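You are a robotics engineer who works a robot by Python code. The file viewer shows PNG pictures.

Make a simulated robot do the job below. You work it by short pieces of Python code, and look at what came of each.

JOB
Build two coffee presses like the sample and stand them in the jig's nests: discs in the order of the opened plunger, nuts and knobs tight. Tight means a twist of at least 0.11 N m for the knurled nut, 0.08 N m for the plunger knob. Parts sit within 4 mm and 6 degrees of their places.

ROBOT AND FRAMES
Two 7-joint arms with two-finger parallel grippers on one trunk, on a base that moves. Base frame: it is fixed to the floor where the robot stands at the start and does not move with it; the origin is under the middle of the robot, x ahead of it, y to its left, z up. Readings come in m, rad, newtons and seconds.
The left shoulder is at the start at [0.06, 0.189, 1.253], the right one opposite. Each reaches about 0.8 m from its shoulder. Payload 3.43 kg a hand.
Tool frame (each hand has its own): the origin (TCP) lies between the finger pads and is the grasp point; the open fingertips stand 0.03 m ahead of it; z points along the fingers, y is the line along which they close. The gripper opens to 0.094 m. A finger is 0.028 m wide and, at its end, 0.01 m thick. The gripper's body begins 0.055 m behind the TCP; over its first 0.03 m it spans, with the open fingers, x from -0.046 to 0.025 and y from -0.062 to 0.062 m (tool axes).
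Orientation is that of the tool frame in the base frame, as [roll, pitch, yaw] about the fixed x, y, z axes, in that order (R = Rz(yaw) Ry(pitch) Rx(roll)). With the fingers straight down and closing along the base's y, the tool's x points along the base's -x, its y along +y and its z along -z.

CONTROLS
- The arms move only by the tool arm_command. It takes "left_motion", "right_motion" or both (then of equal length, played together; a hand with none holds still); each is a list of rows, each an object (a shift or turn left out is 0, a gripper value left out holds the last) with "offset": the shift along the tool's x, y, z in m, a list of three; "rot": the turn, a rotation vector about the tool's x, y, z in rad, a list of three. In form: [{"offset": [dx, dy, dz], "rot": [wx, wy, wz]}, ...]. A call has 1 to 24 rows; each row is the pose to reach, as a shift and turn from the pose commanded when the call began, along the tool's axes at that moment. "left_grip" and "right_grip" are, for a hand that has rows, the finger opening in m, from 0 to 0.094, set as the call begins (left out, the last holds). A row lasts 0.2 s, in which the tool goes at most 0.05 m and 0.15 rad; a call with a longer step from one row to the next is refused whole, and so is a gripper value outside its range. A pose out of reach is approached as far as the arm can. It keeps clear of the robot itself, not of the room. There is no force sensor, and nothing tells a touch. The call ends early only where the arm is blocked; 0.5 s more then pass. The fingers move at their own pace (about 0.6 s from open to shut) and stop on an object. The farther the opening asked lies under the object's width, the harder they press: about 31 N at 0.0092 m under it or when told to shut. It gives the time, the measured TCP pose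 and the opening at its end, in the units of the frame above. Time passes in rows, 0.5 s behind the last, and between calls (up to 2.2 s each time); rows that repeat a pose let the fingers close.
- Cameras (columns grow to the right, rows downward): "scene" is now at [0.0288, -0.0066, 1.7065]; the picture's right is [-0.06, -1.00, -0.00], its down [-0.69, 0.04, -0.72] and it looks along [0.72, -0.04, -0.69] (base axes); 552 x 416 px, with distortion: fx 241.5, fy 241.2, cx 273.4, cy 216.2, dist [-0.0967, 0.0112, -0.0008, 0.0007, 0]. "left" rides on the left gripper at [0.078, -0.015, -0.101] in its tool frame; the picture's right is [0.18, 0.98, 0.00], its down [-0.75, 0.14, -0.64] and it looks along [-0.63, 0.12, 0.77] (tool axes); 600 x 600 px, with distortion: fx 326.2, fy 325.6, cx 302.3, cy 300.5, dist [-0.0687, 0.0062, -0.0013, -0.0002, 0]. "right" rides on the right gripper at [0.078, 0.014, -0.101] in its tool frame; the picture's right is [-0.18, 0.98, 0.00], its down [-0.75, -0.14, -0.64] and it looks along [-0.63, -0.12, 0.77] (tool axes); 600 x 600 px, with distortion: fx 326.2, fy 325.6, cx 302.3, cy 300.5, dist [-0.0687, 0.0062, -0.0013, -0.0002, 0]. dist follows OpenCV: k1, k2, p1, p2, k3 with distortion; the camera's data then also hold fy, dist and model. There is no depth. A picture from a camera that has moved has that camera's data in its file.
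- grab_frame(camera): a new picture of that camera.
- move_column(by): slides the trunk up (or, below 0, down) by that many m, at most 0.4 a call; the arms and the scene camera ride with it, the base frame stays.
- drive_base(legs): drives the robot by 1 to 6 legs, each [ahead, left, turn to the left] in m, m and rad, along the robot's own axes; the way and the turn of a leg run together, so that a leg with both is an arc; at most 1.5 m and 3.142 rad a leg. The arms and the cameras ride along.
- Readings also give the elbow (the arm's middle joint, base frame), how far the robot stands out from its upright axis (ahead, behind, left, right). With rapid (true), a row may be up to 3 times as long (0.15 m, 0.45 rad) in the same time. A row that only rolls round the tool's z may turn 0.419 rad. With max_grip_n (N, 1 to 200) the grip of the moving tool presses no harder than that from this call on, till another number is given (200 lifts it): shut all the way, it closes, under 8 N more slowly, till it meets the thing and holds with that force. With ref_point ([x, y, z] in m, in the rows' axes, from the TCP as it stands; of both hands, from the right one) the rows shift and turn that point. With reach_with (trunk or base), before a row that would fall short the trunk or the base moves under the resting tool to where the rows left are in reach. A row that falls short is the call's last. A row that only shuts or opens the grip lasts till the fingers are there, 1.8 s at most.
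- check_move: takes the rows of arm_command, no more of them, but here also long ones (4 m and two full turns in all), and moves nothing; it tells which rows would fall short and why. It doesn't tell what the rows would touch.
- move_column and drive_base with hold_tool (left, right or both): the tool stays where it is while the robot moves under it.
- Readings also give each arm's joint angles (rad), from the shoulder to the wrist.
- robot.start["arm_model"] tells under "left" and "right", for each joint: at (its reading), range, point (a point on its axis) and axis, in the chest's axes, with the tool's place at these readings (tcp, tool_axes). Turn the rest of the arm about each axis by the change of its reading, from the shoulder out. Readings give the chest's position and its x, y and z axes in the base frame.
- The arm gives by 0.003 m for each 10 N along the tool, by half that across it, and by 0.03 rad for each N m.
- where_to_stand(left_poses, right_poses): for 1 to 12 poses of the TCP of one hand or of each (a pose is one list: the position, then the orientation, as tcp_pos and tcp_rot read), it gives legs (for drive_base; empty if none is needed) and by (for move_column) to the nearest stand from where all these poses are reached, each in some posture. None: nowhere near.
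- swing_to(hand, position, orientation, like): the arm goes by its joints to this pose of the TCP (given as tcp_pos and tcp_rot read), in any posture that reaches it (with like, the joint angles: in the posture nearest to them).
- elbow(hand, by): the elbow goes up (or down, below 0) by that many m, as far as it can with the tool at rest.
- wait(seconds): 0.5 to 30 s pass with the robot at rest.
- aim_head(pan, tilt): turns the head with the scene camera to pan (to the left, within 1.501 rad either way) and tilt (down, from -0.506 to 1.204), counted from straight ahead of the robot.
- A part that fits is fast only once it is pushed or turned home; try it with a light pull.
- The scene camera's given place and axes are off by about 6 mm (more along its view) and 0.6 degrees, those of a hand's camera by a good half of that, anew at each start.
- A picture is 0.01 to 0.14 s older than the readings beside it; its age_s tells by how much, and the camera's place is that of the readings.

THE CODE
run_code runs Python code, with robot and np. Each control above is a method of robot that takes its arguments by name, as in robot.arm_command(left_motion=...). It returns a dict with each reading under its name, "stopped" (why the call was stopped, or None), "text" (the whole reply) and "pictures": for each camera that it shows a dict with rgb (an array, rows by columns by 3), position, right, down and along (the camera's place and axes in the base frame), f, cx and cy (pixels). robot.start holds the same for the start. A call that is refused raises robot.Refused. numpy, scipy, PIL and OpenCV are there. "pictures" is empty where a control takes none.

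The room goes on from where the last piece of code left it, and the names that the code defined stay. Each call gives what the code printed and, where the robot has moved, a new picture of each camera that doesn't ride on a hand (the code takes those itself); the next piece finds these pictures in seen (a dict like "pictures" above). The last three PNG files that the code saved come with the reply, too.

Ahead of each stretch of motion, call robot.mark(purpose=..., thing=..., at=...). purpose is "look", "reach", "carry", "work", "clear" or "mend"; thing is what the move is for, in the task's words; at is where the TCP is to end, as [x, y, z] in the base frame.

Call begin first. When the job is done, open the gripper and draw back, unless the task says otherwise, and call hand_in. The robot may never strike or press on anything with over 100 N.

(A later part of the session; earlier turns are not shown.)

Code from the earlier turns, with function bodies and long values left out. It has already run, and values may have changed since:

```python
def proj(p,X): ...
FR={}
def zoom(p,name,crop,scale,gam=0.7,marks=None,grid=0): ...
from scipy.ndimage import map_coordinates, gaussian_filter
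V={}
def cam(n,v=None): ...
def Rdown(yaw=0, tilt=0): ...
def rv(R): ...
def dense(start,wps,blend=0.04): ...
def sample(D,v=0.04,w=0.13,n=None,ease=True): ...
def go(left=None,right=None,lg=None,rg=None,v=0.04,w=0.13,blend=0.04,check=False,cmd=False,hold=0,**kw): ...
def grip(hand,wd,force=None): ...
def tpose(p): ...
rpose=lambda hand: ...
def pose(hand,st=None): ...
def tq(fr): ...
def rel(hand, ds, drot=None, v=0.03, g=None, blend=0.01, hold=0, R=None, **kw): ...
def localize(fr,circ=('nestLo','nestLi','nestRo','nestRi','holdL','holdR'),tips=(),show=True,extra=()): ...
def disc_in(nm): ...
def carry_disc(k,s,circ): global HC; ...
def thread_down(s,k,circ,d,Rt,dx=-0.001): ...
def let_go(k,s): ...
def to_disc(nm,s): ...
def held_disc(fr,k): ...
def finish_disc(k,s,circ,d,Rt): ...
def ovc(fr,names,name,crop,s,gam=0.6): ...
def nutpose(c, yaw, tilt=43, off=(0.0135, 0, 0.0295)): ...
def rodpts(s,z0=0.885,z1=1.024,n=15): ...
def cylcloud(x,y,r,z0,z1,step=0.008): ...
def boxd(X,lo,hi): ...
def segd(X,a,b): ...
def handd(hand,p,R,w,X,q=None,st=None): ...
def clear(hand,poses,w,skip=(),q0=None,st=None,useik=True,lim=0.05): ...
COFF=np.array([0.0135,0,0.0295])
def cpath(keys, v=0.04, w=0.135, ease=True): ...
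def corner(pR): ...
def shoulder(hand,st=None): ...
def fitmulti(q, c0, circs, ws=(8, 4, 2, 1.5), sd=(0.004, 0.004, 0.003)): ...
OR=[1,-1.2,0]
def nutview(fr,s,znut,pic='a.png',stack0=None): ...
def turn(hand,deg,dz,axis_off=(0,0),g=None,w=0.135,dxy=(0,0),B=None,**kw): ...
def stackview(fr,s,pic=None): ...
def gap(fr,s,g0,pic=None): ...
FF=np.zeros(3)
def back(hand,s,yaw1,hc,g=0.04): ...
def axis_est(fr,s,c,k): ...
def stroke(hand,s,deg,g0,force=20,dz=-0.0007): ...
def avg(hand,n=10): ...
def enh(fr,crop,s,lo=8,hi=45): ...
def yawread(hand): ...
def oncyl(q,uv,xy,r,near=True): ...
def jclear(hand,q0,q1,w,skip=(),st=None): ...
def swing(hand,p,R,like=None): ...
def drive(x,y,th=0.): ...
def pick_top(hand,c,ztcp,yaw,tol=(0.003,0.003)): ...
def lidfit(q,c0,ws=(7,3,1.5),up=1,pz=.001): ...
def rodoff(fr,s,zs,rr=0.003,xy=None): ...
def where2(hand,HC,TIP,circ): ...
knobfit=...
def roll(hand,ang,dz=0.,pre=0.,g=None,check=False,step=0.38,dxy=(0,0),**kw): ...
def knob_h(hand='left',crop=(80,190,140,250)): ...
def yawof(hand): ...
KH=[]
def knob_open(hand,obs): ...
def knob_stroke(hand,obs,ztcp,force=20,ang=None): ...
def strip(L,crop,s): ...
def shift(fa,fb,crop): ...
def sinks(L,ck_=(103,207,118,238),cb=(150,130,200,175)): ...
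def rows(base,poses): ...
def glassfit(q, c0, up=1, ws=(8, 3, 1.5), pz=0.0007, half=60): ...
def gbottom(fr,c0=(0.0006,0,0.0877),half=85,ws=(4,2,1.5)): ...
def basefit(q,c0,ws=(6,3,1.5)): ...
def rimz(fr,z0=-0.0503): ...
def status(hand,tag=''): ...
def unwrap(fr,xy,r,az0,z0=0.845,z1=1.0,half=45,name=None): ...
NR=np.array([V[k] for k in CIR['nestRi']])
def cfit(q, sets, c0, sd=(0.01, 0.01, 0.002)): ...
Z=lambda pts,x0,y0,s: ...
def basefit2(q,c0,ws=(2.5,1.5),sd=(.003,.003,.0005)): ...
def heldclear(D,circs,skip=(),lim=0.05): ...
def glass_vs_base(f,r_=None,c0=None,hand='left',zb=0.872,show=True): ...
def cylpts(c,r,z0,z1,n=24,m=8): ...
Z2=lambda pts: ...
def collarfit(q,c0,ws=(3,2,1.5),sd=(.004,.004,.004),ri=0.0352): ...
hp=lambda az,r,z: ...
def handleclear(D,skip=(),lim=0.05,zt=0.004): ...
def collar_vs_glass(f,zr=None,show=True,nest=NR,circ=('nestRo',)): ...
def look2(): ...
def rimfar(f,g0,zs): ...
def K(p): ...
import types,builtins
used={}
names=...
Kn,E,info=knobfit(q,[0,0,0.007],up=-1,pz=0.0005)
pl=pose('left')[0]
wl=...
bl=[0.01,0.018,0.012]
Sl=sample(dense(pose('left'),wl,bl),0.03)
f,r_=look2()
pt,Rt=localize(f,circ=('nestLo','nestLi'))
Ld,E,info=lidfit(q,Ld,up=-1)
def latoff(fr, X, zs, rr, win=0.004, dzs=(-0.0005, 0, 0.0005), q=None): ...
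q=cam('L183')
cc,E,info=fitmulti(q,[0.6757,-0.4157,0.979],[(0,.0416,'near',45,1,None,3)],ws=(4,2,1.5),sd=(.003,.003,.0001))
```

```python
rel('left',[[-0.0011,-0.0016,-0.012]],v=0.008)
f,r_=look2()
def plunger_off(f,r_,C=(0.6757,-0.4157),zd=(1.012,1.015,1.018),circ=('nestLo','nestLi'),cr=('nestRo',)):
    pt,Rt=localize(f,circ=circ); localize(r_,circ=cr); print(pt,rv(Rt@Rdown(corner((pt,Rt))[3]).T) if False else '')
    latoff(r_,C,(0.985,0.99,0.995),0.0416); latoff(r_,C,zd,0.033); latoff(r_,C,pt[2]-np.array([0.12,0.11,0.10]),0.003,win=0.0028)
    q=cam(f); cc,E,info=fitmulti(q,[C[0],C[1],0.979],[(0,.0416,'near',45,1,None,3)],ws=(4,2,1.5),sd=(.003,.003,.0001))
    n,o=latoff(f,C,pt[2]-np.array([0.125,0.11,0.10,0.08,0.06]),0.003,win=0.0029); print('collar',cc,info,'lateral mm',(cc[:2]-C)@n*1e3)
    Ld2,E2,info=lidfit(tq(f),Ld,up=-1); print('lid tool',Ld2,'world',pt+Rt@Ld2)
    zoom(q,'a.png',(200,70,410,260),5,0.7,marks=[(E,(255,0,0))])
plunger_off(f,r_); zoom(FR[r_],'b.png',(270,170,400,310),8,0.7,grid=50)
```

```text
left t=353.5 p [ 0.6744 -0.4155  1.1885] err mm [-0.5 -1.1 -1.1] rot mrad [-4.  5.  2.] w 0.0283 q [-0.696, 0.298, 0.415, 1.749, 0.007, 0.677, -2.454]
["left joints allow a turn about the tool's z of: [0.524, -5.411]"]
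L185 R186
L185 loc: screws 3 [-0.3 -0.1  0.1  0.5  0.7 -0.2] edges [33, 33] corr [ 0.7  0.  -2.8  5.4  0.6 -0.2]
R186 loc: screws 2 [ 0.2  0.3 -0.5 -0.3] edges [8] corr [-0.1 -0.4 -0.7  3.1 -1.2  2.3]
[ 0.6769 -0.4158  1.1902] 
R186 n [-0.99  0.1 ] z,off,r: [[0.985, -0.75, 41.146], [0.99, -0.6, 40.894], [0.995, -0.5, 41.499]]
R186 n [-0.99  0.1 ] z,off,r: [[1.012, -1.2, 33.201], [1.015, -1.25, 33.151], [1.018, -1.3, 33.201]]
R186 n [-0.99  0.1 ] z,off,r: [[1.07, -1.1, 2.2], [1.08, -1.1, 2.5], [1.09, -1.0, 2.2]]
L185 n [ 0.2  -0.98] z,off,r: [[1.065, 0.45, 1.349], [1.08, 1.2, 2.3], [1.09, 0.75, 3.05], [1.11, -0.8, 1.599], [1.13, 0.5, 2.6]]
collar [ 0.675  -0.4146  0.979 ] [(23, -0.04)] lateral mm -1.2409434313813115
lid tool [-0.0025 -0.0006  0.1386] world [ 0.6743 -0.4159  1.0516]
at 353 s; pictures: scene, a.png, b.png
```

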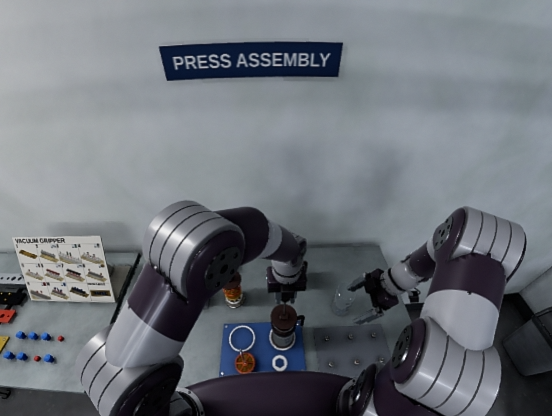

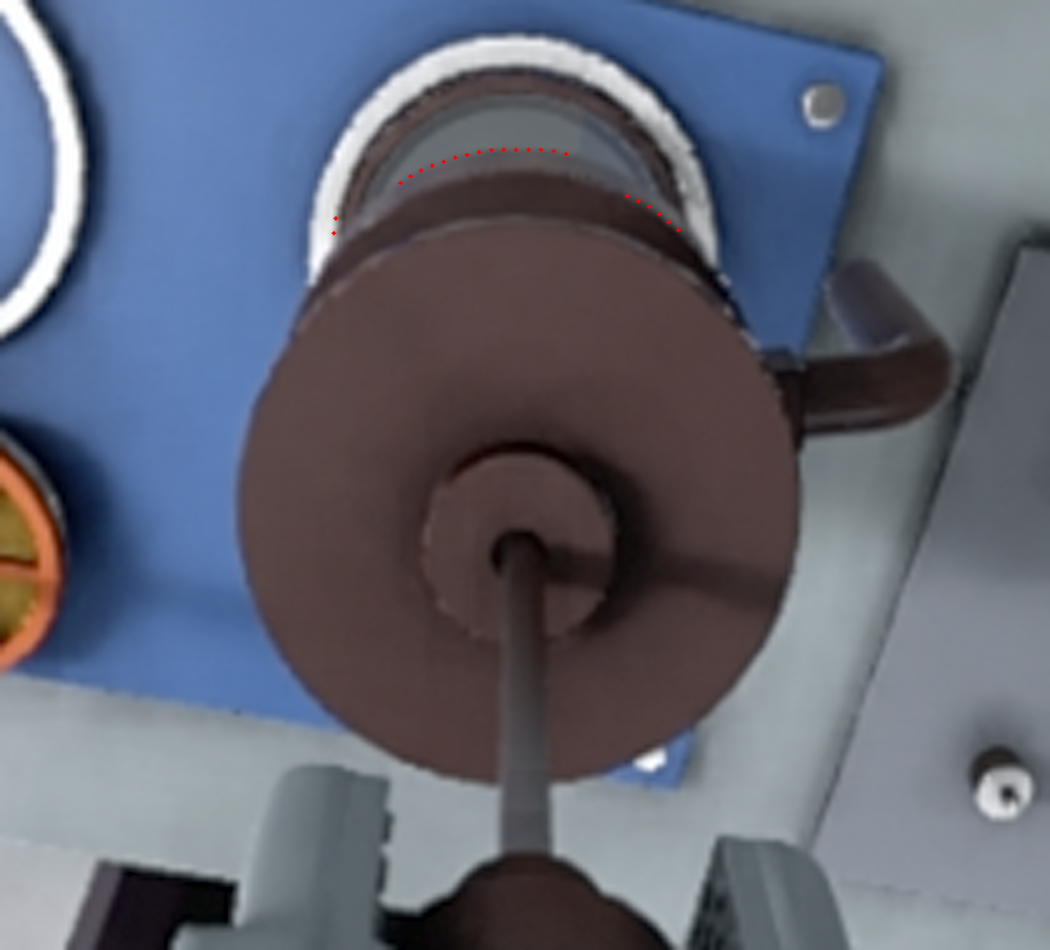

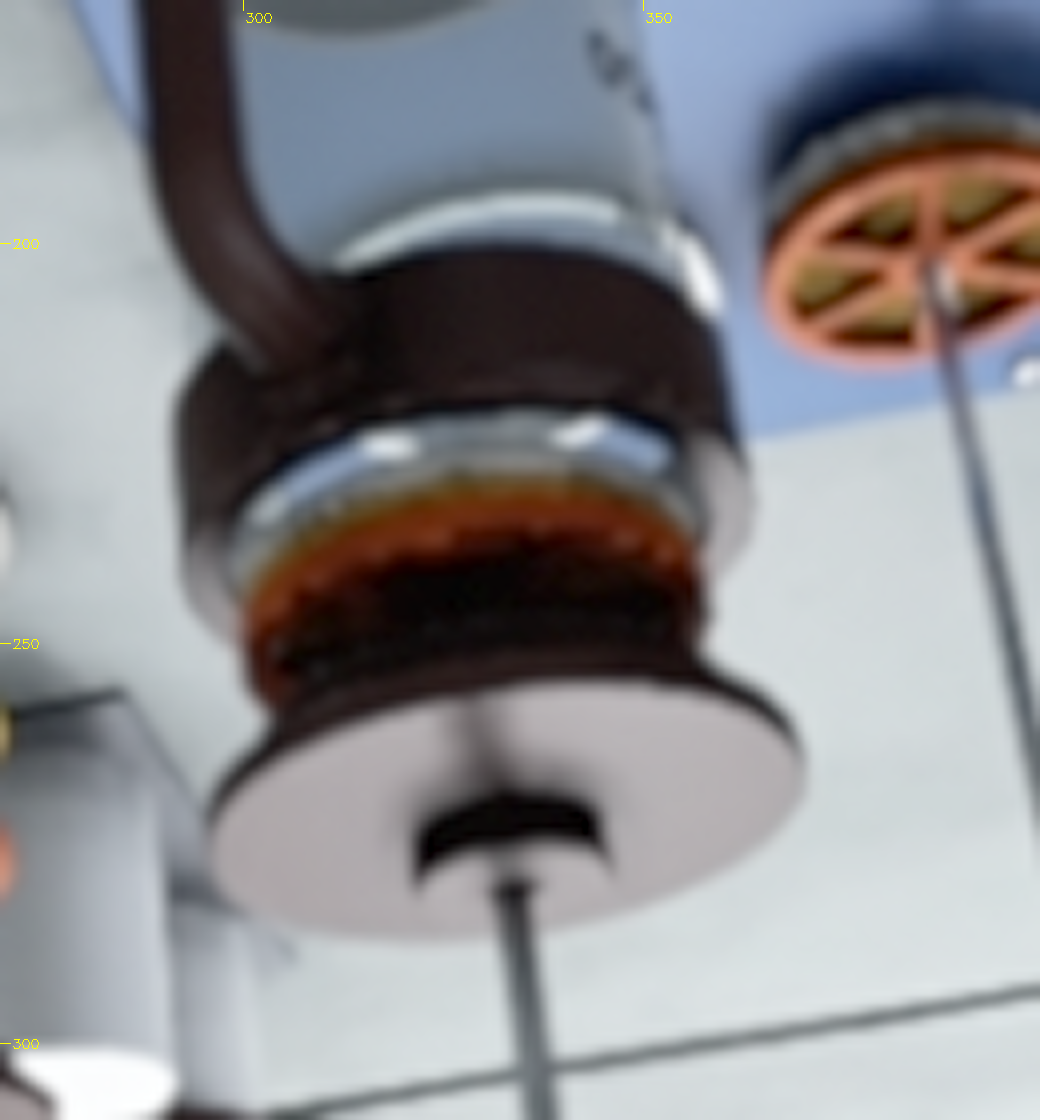

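```python
def collar_near(f,C,c0=None):
    q=cam(f); best=None
    for dx in (-0.003,-0.0015,0):
        cc,E,info=fitmulti(q,[C[0]+dx,C[1],0.979],[(0,.0416,'near',48,1,None,5)],ws=(2,1.5,1.2),sd=(.003,.003,.0001))
        print(cc,info)
        if best is None or info[0][0]>best[2][0][0]: best=(cc,E,info)
    zoom(q,'a.png',(245,70,375,170),9,0.7,marks=[(best[1],(255,0,0))]); return best[0]
cc=collar_near(f,(0.6757,-0.4157)); print('lateral',(cc[:2]-[0.6757,-0.4157])@[0.2,-0.98]*1e3)
```

```text
[ 0.6727 -0.4173  0.979 ] [(28, 0.01)]
[ 0.675  -0.4146  0.979 ] [(16, -0.0)]
[ 0.6758 -0.4165  0.979 ] [(22, 0.01)]
lateral 0.9373834033163363
at 353 s; pictures: a.png
```

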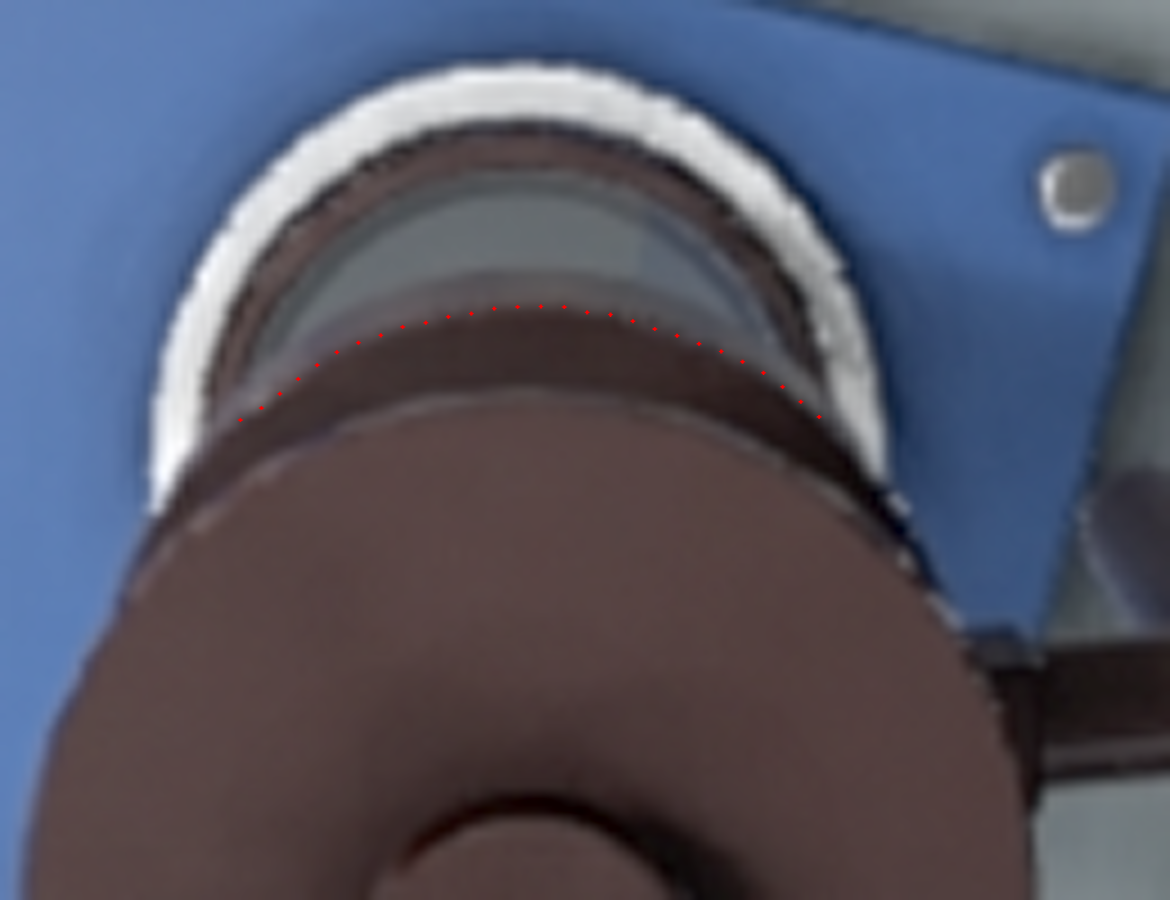

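```python
rel('left',[[-0.0005,0,-0.002],[-0.0005,0,-0.011]],v=0.004,blend=0.001)
f,r_=look2(); print(rpose('left')[0])
Ld2,E2,info=lidfit(tq(f),Ld,up=-1); print('lid tool',Ld2)
zoom(FR[f],'a.png',(200,70,410,260),5,0.7); zoom(FR[r_],'b.png',(270,170,400,310),8,0.7,grid=50)
```

```text
left t=354.6 p [ 0.6765 -0.4156  1.178 ] err mm [ 2.6 -0.   0.5] rot mrad [ 3. -3.  1.] w 0.0283 q [-0.698, 0.321, 0.428, 1.742, 0.009, 0.653, -2.454]
["left joints allow a turn about the tool's z of: [0.524, -5.411]"]
L187 R188
[ 0.6776 -0.4159  1.1783]
lid tool [-0.0025 -0.0004  0.1386]
at 355 s; pictures: scene, a.png, b.png
```

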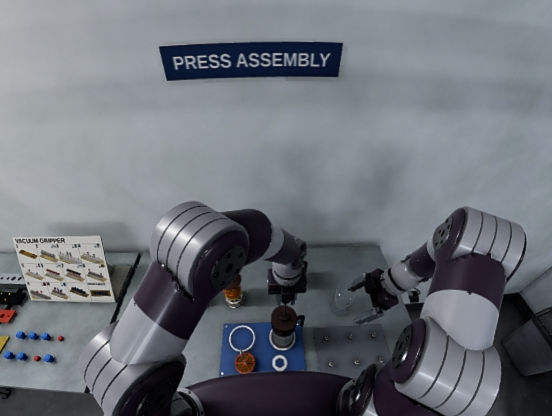

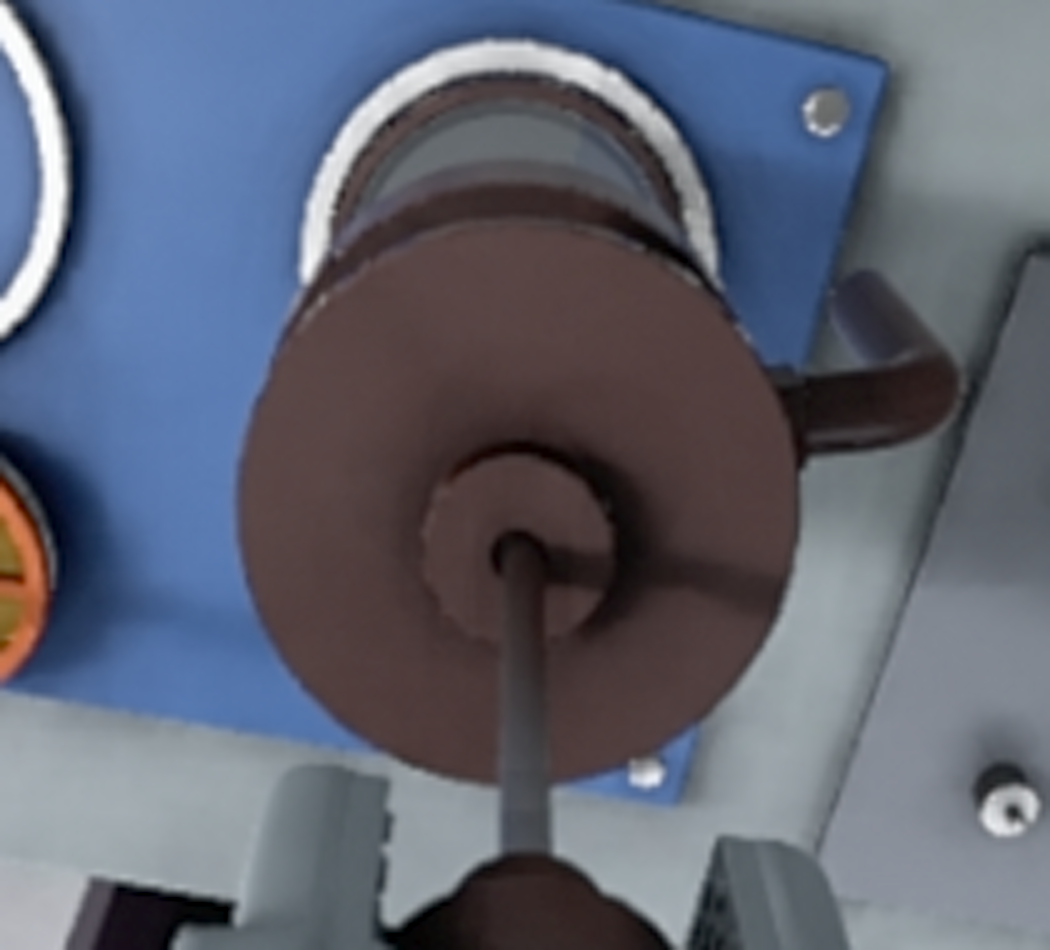

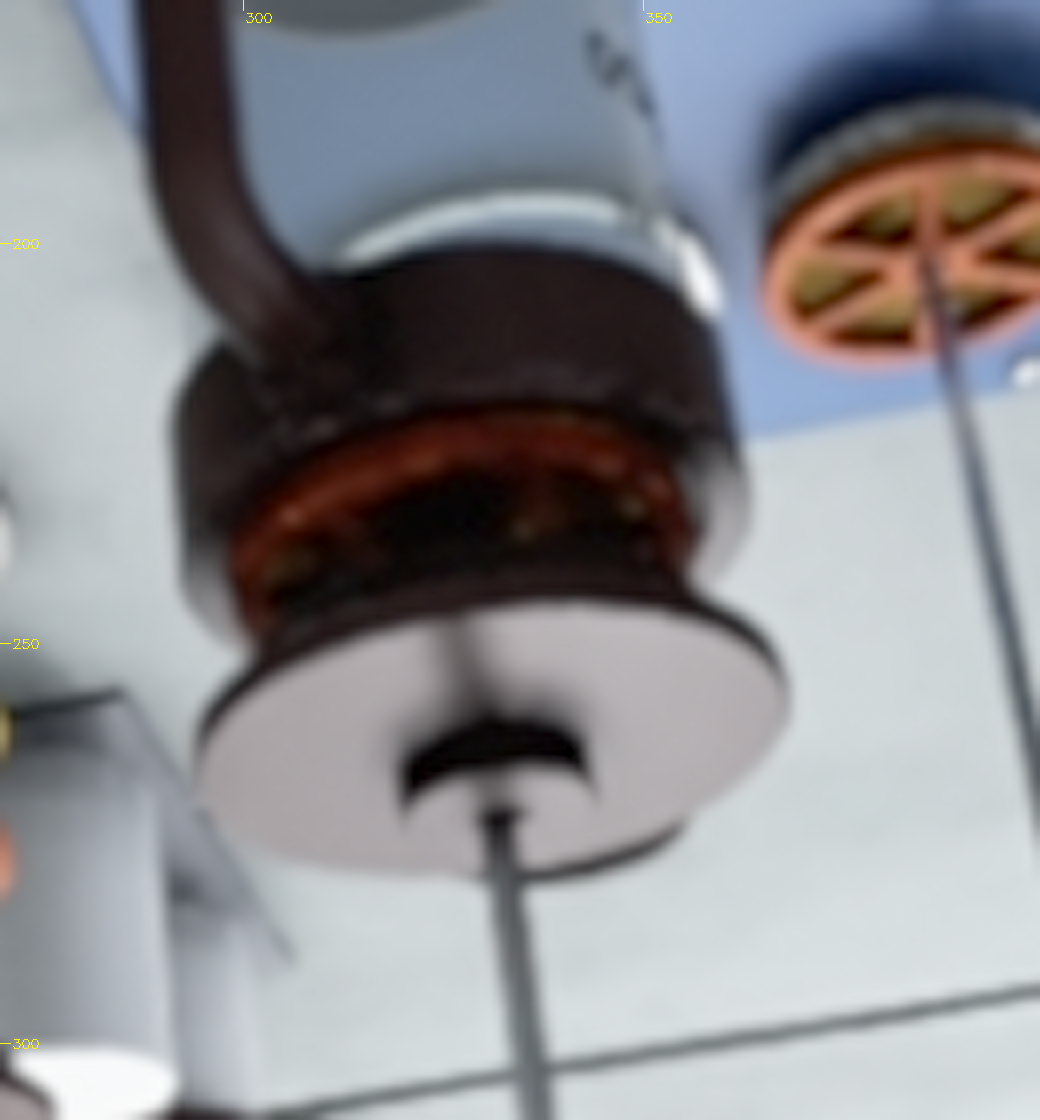

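```python
rel('left',[[-0.0013,0,-0.002],[-0.0015,0,-0.032]],v=0.005,blend=0.001)
f,r_=look2(); print(rpose('left')[0])
pt,Rt=localize(f,circ=('nestLo','nestLi')); print(pt,rv(Rt@Rdown(-180).T))
Ld2,E2,info=lidfit(cam(f),[0.675,-0.4165,1.018]); print('lid world',Ld2,info)
zoom(FR[f],'a.png',(200,70,410,260),5,0.7,marks=[(E2,(255,0,0))]); zoom(FR[r_],'b.png',(270,150,400,290),8,0.7,grid=50)
```

```text
left t=356.6 p [ 0.6735 -0.4159  1.1454] err mm [-1.6 -0.4 -0.6] rot mrad [ 1. -1. -1.] w 0.0283 q [-0.703, 0.374, 0.469, 1.735, 0.003, 0.564, -2.443]
["left joints allow a turn about the tool's z of: [0.524, -5.411]"]
L189 R190
[ 0.6744 -0.4154  1.1484]
L189 loc: screws 4 [-0.1 -0.1 -0.1 -0.1  0.4  0.6  1.  -0.1] edges [33, 33] corr [ 1.1  0.5 -2.7  3.2  2.9  0.4]
[ 0.6754 -0.4171  1.1475] [-0.0032 -0.0007 -0.0009]
lid world [ 0.6746 -0.4168  1.0171] [(30, -0.08), (20, 0.1), (26, 0.09)]
at 357 s; pictures: scene, a.png, b.png
```

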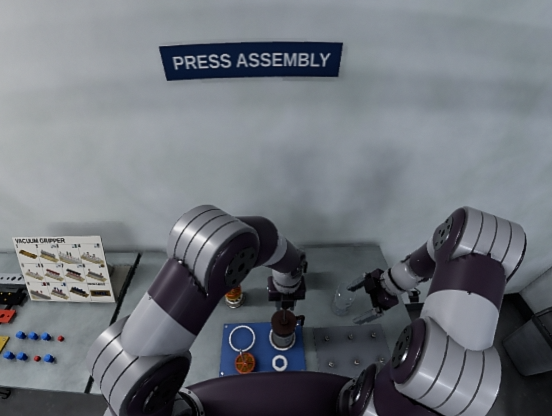

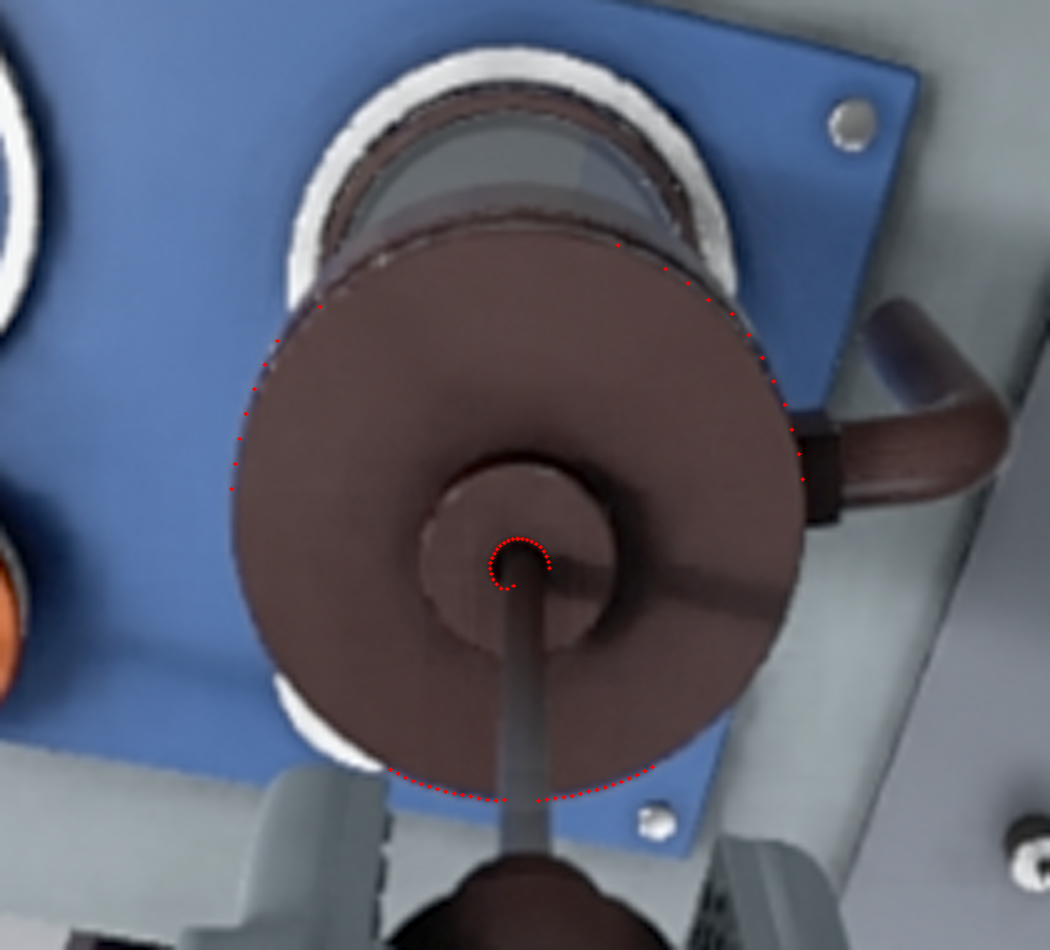

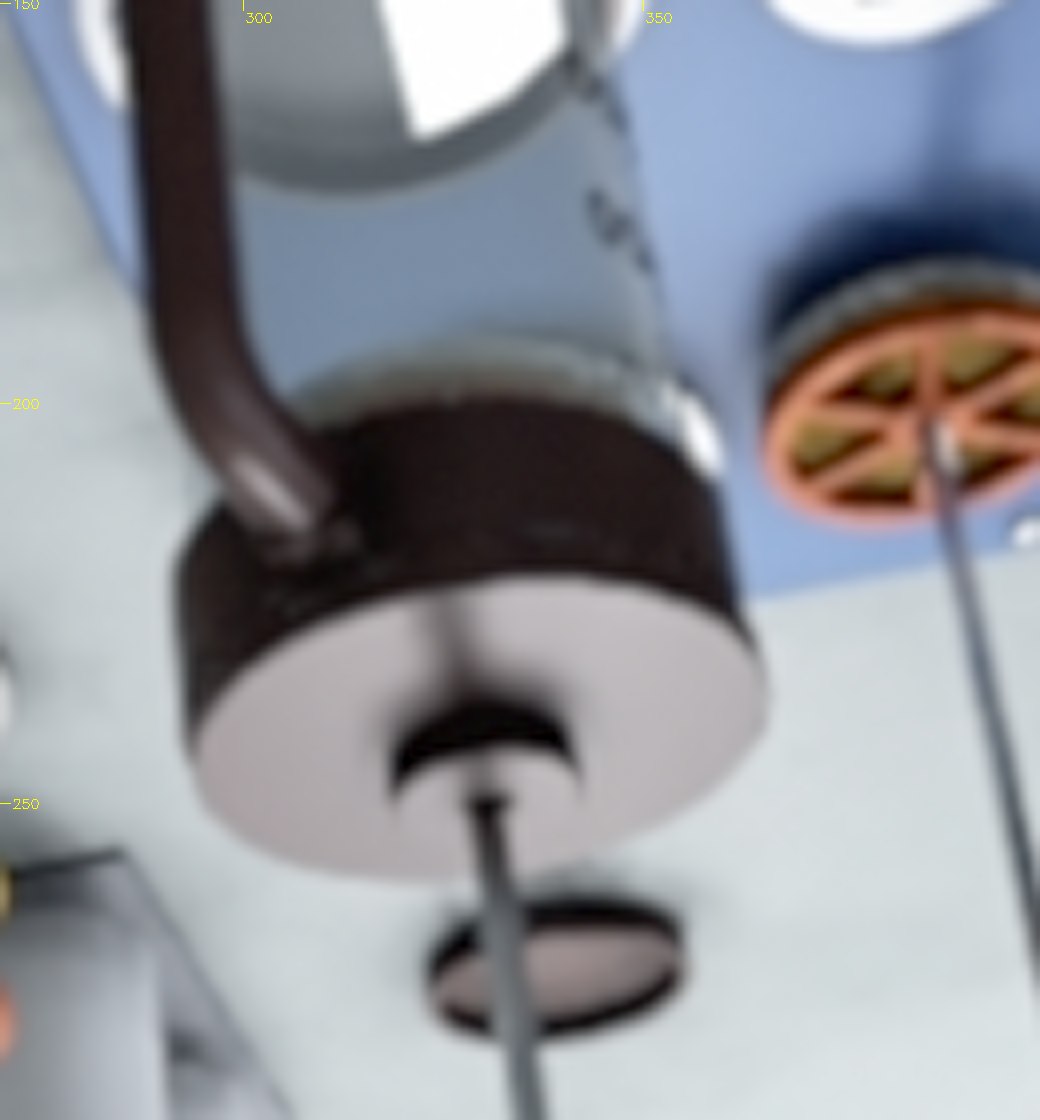

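```python
rel('left',[[-0.0005,0.0003,-0.0885]],v=0.015)
f,r_=look2(); print(rpose('left')[0])
pt,Rt=localize(f,circ=('nestLo','nestLi')); print(pt,rv(Rt@Rdown(-180).T))
zoom(FR[f],'a.png',(100,50,500,380),2.7,0.7); zoom(FR[r_],'b.png',(260,100,400,300),6,0.7,grid=50)
```

```text
left t=358.5 p [ 0.6734 -0.4159  1.0587] err mm [ 0.4 -0.3  1.7] rot mrad [3. 2. 1.] w 0.0283 q [-0.703, 0.574, 0.559, 1.641, 0.005, 0.37, -2.447]
["left joints allow a turn about the tool's z of: [0.524, -5.411]"]
L191 R192
[ 0.6759 -0.4171  1.0587]
L191 loc: screws 2 [-0.1 -0.3  0.7 -0.1] edges [33, 33] corr [ 1.4 -0.2 -2.5  4.8  3.7  2.8]
[ 0.6759 -0.4173  1.0601] [-0.0022 -0.0004 -0.0014]
at 358 s; pictures: scene, a.png, b.png
```

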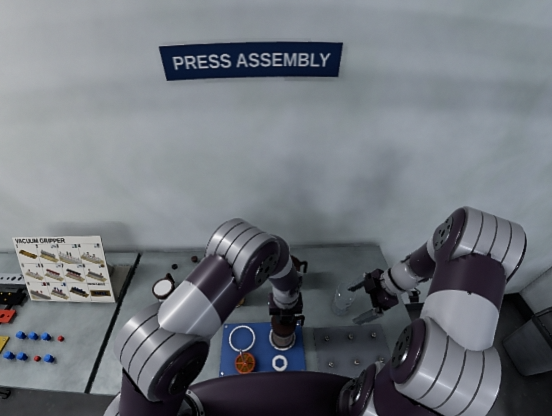

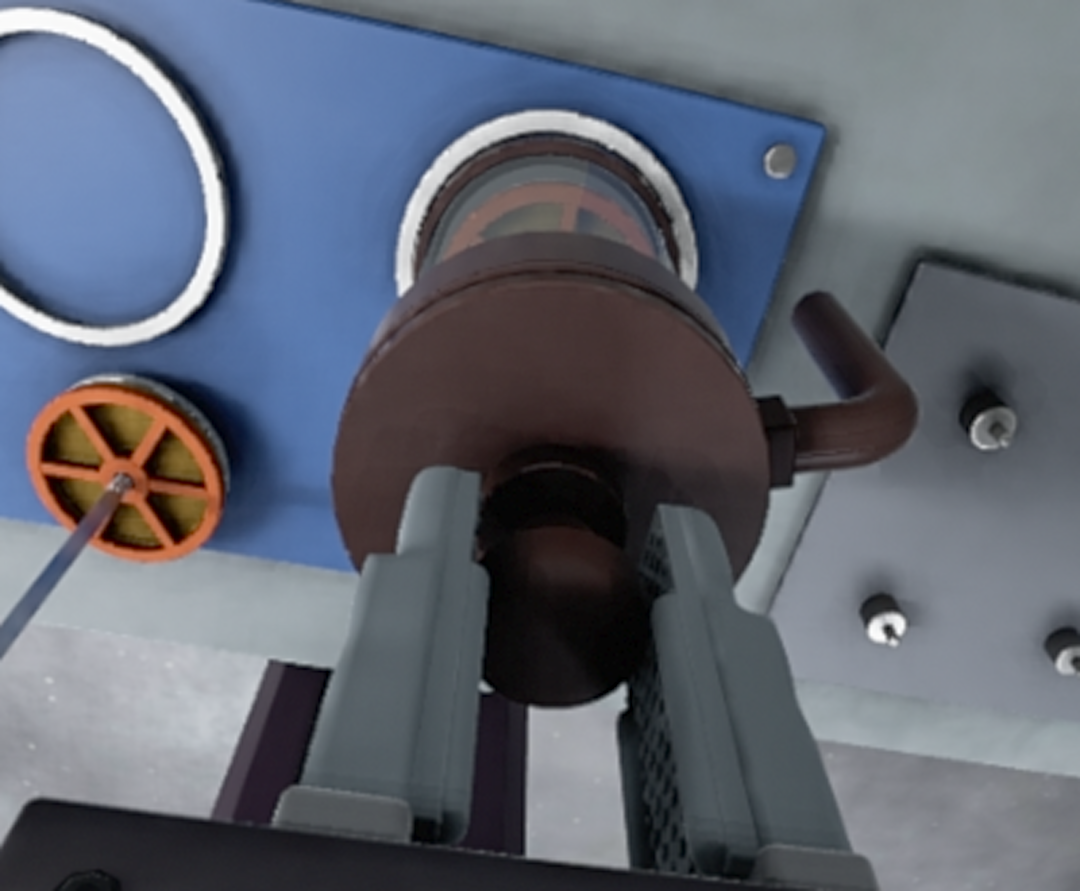

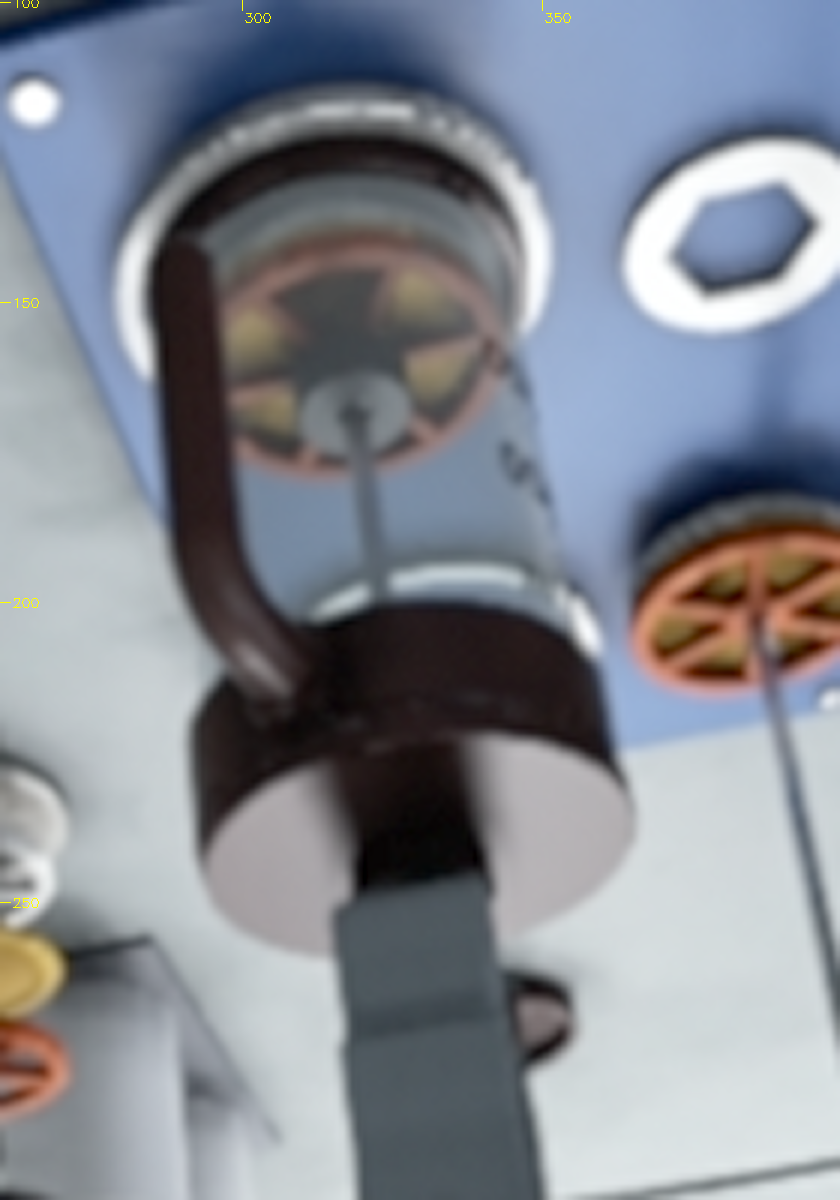

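```python
rel('left',[[-0.0003,0.0002,-0.004]],v=0.004)
robot.mark(purpose='clear',thing='first coffee press',at=[0.675,-0.4165,1.057])
grip('left',0.05)
print('COFF',COFF,'FF',FF,'KH',KH,'OR',OR)
```

```text
left t=359.4 p [ 0.6719 -0.4164  1.0589] err mm [-1.2 -0.6  4.3] rot mrad [-5. -5. -1.] w 0.0283 q [-0.703, 0.572, 0.562, 1.644, 0.007, 0.36, -2.447]
["left joints allow a turn about the tool's z of: [0.524, -5.411]"]
left grip -> 0.0501 p [ 0.672  -0.4153  1.054 ] None
COFF [0.0135 0.     0.0295] FF [-0.0005  0.      0.    ] KH ['L117', 'L118', 'L119', 'L120', 'L121'] OR [1, -1.2, 0]
at 360 s; pictures: scene
```

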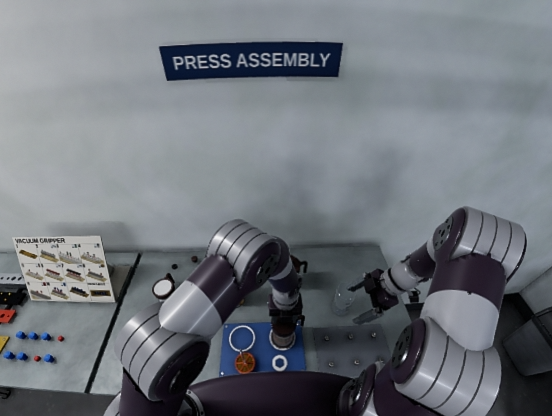

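```python
for n,p in FR.items():
    if p.get('cam') in('left','right') and 70<p['st']['time']<285:
        st=p['st']; hd=p['cam']; pr_=tpose(p); k=corner(pr_)
        print(n,'t%.0f'%st['time'],'base',np.round(st['robot x, y, heading'][:2],3),'cz %.3f'%st['chest position'][2],'tcp',np.round(pr_[0],4),'corner',np.round(k[:3],4),'yt',np.round(k[3:],0),'w',st[hd+'_gripper_width'],'q',np.round(st[hd+'_joint angles'],2))
print({k:round(v,4) for k,v in V.items() if k.startswith(('hold','tip'))})
```

```text
0.8825] yt [-42.  44.] w 0.0237 q [-0.92  0.86  0.67  1.6   1.67 -0.77 -0.01]
R78 t165 base [ 0.219 -0.363] cz 1.255 tcp [ 0.5963 -0.4019  0.9142] corner [ 0.5864 -0.399   0.8834] yt [162.  43.] w 0.0399 q [-0.23  1.21  0.27  1.21 -2.75 -1.16  0.26]
R79 t172 base [ 0.219 -0.363] cz 1.255 tcp [ 0.5767 -0.393   0.9148] corner [ 0.5842 -0.3998  0.884 ] yt [-42.  43.] w 0.0236 q [-0.92  0.85  0.67  1.62  1.66 -0.75 -0.01]
R80 t180 base [ 0.219 -0.363] cz 1.256 tcp [ 0.5944 -0.4014  0.9146] corner [ 0.5848 -0.3982  0.8838] yt [162.  43.] w 0.0397 q [-0.24  1.2   0.28  1.21 -2.74 -1.15  0.24]
R81 t188 base [ 0.219 -0.363] cz 1.256 tcp [ 0.5771 -0.394   0.9124] corner [ 0.5846 -0.4009  0.8816] yt [-42.  43.] w 0.0243 q [-0.91  0.85  0.68  1.61  1.65 -0.75 -0.02]
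R82 t194 base [ 0.219 -0.363] cz 1.255 tcp [ 0.5969 -0.4013  0.9139] corner [ 0.587  -0.3982  0.8831] yt [162.  43.] w 0.0403 q [-0.23  1.21  0.27  1.19 -2.75 -1.17  0.26]
R83 t202 base [ 0.219 -0.363] cz 1.254 tcp [ 0.576  -0.393   0.9128] corner [ 0.5838 -0.3997  0.882 ] yt [-42.  43.] w 0.024 q [-0.92  0.84  0.68  1.61  1.65 -0.75  0.  ]
R84 t209 base [ 0.219 -0.363] cz 1.256 tcp [ 0.5954 -0.4021  0.9125] corner [ 0.5855 -0.3988  0.8818] yt [162.  43.] w 0.0399 q [-0.23  1.21  0.27  1.2  -2.75 -1.17  0.24]
L85 t209 base [ 0.219 -0.363] cz 1.256 tcp [ 0.559  -0.1076  1.1303] corner [ 0.5627 -0.1155  1.099 ] yt [-65.  40.] w 0.0939 q [ 0.7  -0.02  0.75  1.91  0.88  0.93 -2.53]
R86 t209 base [ 0.219 -0.363] cz 1.256 tcp [ 0.5954 -0.4021  0.9125] corner [ 0.5855 -0.3988  0.8818] yt [162.  43.] w 0.0399 q [-0.23  1.21  0.27  1.2  -2.75 -1.17  0.24]
R87 t210 base [ 0.219 -0.363] cz 1.254 tcp [ 0.5954 -0.4033  0.9125] corner [ 0.5858 -0.4001  0.8817] yt [162.  43.] w 0.0235 q [-0.23  1.2   0.28  1.2  -2.75 -1.15  0.24]
R88 t212 base [ 0.219 -0.363] cz 1.254 tcp [ 0.5938 -0.407   0.912 ] corner [ 0.5863 -0.4     0.8812] yt [138.  43.] w 0.0235 q [-0.12  1.09  0.38  1.36 -2.47 -0.98  0.27]
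R89 t212 base [ 0.219 -0.363] cz 1.254 tcp [ 0.5926 -0.4085  0.9126] corner [ 0.5851 -0.4014  0.8818] yt [137.  43.] w 0.0493 q [-0.12  1.09  0.38  1.36 -2.46 -0.98  0.27]
R90 t217 base [ 0.219 -0.363] cz 1.251 tcp [ 0.783  -0.6193  1.0612] corner [ 0.7806 -0.6326  1.0317] yt [80. -0.] w 0.0493 q [ 0.13  0.98 -0.09  1.39 -0.    0.87 -1.53]
R91 t219 base [ 0.329 -0.362] cz 1.250 tcp [ 0.8907 -0.6193  1.0609] corner [ 0.8884 -0.6326  1.0314] yt [80. -0.] w 0.0493 q [ 0.13  0.97 -0.09  1.39 -0.    0.87 -1.53]
L92 t219 base [ 0.329 -0.362] cz 1.250 tcp [ 0.6674 -0.1098  1.1312] corner [ 0.671  -0.1176  1.0999] yt [-65.  40.] w 0.0939 q [ 0.7   0.02  0.67  1.97  0.89  0.93 -2.54]
R93 t221 base [ 0.329 -0.362] cz 1.250 tcp [ 0.9073 -0.6181  0.9268] corner [ 0.9049 -0.6315  0.8974] yt [80. -0.] w 0.0439 q [ 0.13  1.29 -0.04  1.15 -0.    0.73 -1.52]
R94 t221 base [ 0.329 -0.362] cz 1.250 tcp [ 0.9073 -0.6181  0.9268] corner [ 0.9049 -0.6315  0.8974] yt [80. -0.] w 0.0439 q [ 0.13  1.29 -0.04  1.15 -0.    0.73 -1.52]
R95 t222 base [ 0.329 -0.362] cz 1.250 tcp [ 0.9079 -0.6168  0.8953] corner [ 0.9056 -0.63    0.8657] yt [80.  0.] w 0.0439 q [ 0.13  1.38 -0.03  1.08  0.01  0.72 -1.54]
R96 t226 base [ 0.329 -0.362] cz 1.250 tcp [ 0.5855 -0.4005  1.0859] corner [ 0.5833 -0.4139  1.0564] yt [80. -0.] w 0.0264 q [-0.65  0.17  0.26  2.38 -0.01  0.32 -0.74]
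L97 t226 base [ 0.329 -0.362] cz 1.250 tcp [ 0.6667 -0.108   1.1314] corner [ 0.6704 -0.1158  1.1001] yt [-65.  40.] w 0.0939 q [ 0.69  0.02  0.67  1.96  0.89  0.93 -2.54]
R98 t227 base [ 0.329 -0.362] cz 1.250 tcp [ 0.586  -0.3975  1.0702] corner [ 0.5838 -0.4109  1.0407] yt [80. -0.] w 0.0264 q [-0.66  0.22  0.29  2.36 -0.02  0.27 -0.72]
L99 t227 base [ 0.329 -0.362] cz 1.250 tcp [ 0.6669 -0.1078  1.1313] corner [ 0.6706 -0.1156  1.1   ] yt [-65.  40.] w 0.0939 q [ 0.69  0.02  0.67  1.96  0.89  0.93 -2.54]
R100 t228 base [ 0.329 -0.362] cz 1.250 tcp [ 0.587  -0.3959  1.056 ] corner [ 0.5849 -0.4093  1.0265] yt [80. -0.] w 0.0264 q [-0.67  0.26  0.32  2.34 -0.02  0.21 -0.71]
R101 t229 base [ 0.329 -0.362] cz 1.250 tcp [ 0.5856 -0.3965  1.0397] corner [ 0.5835 -0.4099  1.0103] yt [80. -0.] w 0.0264 q [-0.67  0.3   0.35  2.33 -0.03  0.16 -0.71]
L102 t229 base [ 0.329 -0.362] cz 1.250 tcp [ 0.6669 -0.1078  1.1313] corner [ 0.6706 -0.1156  1.1   ] yt [-65.  40.] w 0.0939 q [ 0.69  0.02  0.67  1.96  0.89  0.93 -2.54]
R103 t231 base [ 0.329 -0.362] cz 1.249 tcp [ 0.5864 -0.3981  0.9784] corner [ 0.5842 -0.4115  0.949 ] yt [80. -0.] w 0.0264 q [-0.66  0.36  0.64  2.12 -0.15  0.02 -0.59]
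R104 t231 base [ 0.329 -0.362] cz 1.249 tcp [ 0.5869 -0.3972  0.9783] corner [ 0.5847 -0.4106  0.9488] yt [80. -0.] w 0.0435 q [-0.66  0.36  0.63  2.13 -0.15  0.02 -0.59]
L105 t231 base [ 0.329 -0.362] cz 1.249 tcp [ 0.6669 -0.1078  1.1313] corner [ 0.6706 -0.1156  1.1   ] yt [-65.  40.] w 0.0939 q [ 0.69  0.04  0.62  2.    0.89  0.93 -2.54]
R106 t235 base [ 0.329 -0.362] cz 1.248 tcp [ 0.7734 -0.5465  0.9258] corner [ 0.7598 -0.5465  0.8963] yt [ 0. -0.] w 0.0435 q [-0.01  0.92  0.19  1.78 -0.01  0.25  0.02]
R107 t235 base [ 0.329 -0.362] cz 1.248 tcp [ 0.7734 -0.5465  0.9258] corner [ 0.7598 -0.5465  0.8963] yt [ 0. -0.] w 0.0435 q [-0.01  0.92  0.19  1.78 -0.01  0.25  0.02]
R108 t236 base [ 0.329 -0.362] cz 1.248 tcp [ 0.773  -0.5485  0.8867] corner [ 0.7595 -0.5487  0.8572] yt [0. 0.] w 0.0435 q [-0.01  1.02  0.22  1.71 -0.02  0.2   0.02]
R109 t239 base [ 0.329 -0.362] cz 1.249 tcp [ 0.5887 -0.3993  1.079 ] corner [ 0.5756 -0.4027  1.0495] yt [15. -0.] w 0.0285 q [-0.65  0.22  0.23  2.38  0.01  0.31  0.37]
L110 t239 base [ 0.329 -0.362] cz 1.249 tcp [ 0.6668 -0.108   1.1314] corner [ 0.6705 -0.1158  1.1001] yt [-65.  40.] w 0.0939 q [ 0.69  0.01  0.67  1.96  0.88  0.93 -2.53]
R111 t240 base [ 0.329 -0.362] cz 1.249 tcp [ 0.5874 -0.4002  1.0642] corner [ 0.5742 -0.4037  1.0347] yt [15. -0.] w 0.0285 q [-0.65  0.25  0.26  2.38  0.02  0.25  0.37]
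L112 t240 base [ 0.329 -0.362] cz 1.249 tcp [ 0.6671 -0.1079  1.1313] corner [ 0.6708 -0.1157  1.1   ] yt [-65.  40.] w 0.0939 q [ 0.69  0.01  0.67  1.96  0.88  0.93 -2.53]
R113 t241 base [ 0.329 -0.362] cz 1.249 tcp [ 0.5875 -0.4002  1.0573] corner [ 0.5743 -0.4037  1.0279] yt [15. -0.] w 0.0285 q [-0.65  0.27  0.27  2.38  0.01  0.23  0.38]
L114 t241 base [ 0.329 -0.362] cz 1.249 tcp [ 0.6668 -0.1079  1.1314] corner [ 0.6705 -0.1157  1.1001] yt [-65.  40.] w 0.0939 q [ 0.69  0.01  0.67  1.96  0.88  0.93 -2.53]
R115 t243 base [ 0.329 -0.362] cz 1.249 tcp [ 0.5866 -0.3994  1.058 ] corner [ 0.5948 -0.3887  1.0285] yt [-128.    0.] w 0.0285 q [-0.64  0.26  0.29  2.36  0.03  0.23  2.85]
L116 t243 base [ 0.329 -0.362] cz 1.249 tcp [ 0.6664 -0.1076  1.1313] corner [ 0.6701 -0.1154  1.1001] yt [-65.  40.] w 0.0939 q [ 0.69  0.01  0.67  1.96  0.88  0.93 -2.53]
L117 t243 base [ 0.329 -0.362] cz 1.249 tcp [ 0.667  -0.1079  1.1314] corner [ 0.6706 -0.1157  1.1001] yt [-65.  40.] w 0.0939 q [ 0.69  0.01  0.67  1.96  0.88  0.93 -2.53]
L118 t252 base [ 0.329 -0.362] cz 1.254 tcp [ 0.6668 -0.1079  1.1313] corner [ 0.6705 -0.1157  1.1   ] yt [-65.  40.] w 0.0939 q [ 0.69  0.    0.72  1.94  0.89  0.93 -2.54]
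L119 t260 base [ 0.329 -0.362] cz 1.254 tcp [ 0.6668 -0.1079  1.1314] corner [ 0.6705 -0.1157  1.1001] yt [-65.  40.] w 0.0939 q [ 0.69  0.    0.72  1.94  0.89  0.93 -2.54]
L120 t269 base [ 0.329 -0.362] cz 1.254 tcp [ 0.6668 -0.1079  1.1314] corner [ 0.6705 -0.1157  1.1001] yt [-65.  40.] w 0.0939 q [ 0.69  0.    0.72  1.94  0.89  0.93 -2.54]
L121 t278 base [ 0.329 -0.362] cz 1.258 tcp [ 0.6668 -0.108   1.1313] corner [ 0.6705 -0.1158  1.1   ] yt [-65.  40.] w 0.0939 q [ 0.69  0.    0.72  1.93  0.9   0.92 -2.55]
{'tipL.x': np.float64(0.5882), 'tipL.y': np.float64(-0.2794), 'tipL.z': np.float64(1.024), 'tipR.x': np.float64(0.5864), 'tipR.y': np.float64(-0.3995), 'tipR.z': np.float64(1.024), 'holdL.x': np.float64(0.5882), 'holdL.y': np.float64(-0.2797), 'hold.z': np.float64(0.8622), 'hold.r': np.float64(0.0258), 'holdR.x': np.float64(0.5865), 'holdR.y': np.float64(-0.3995)}
at 360 s; pictures: none, as the robot has not moved
```

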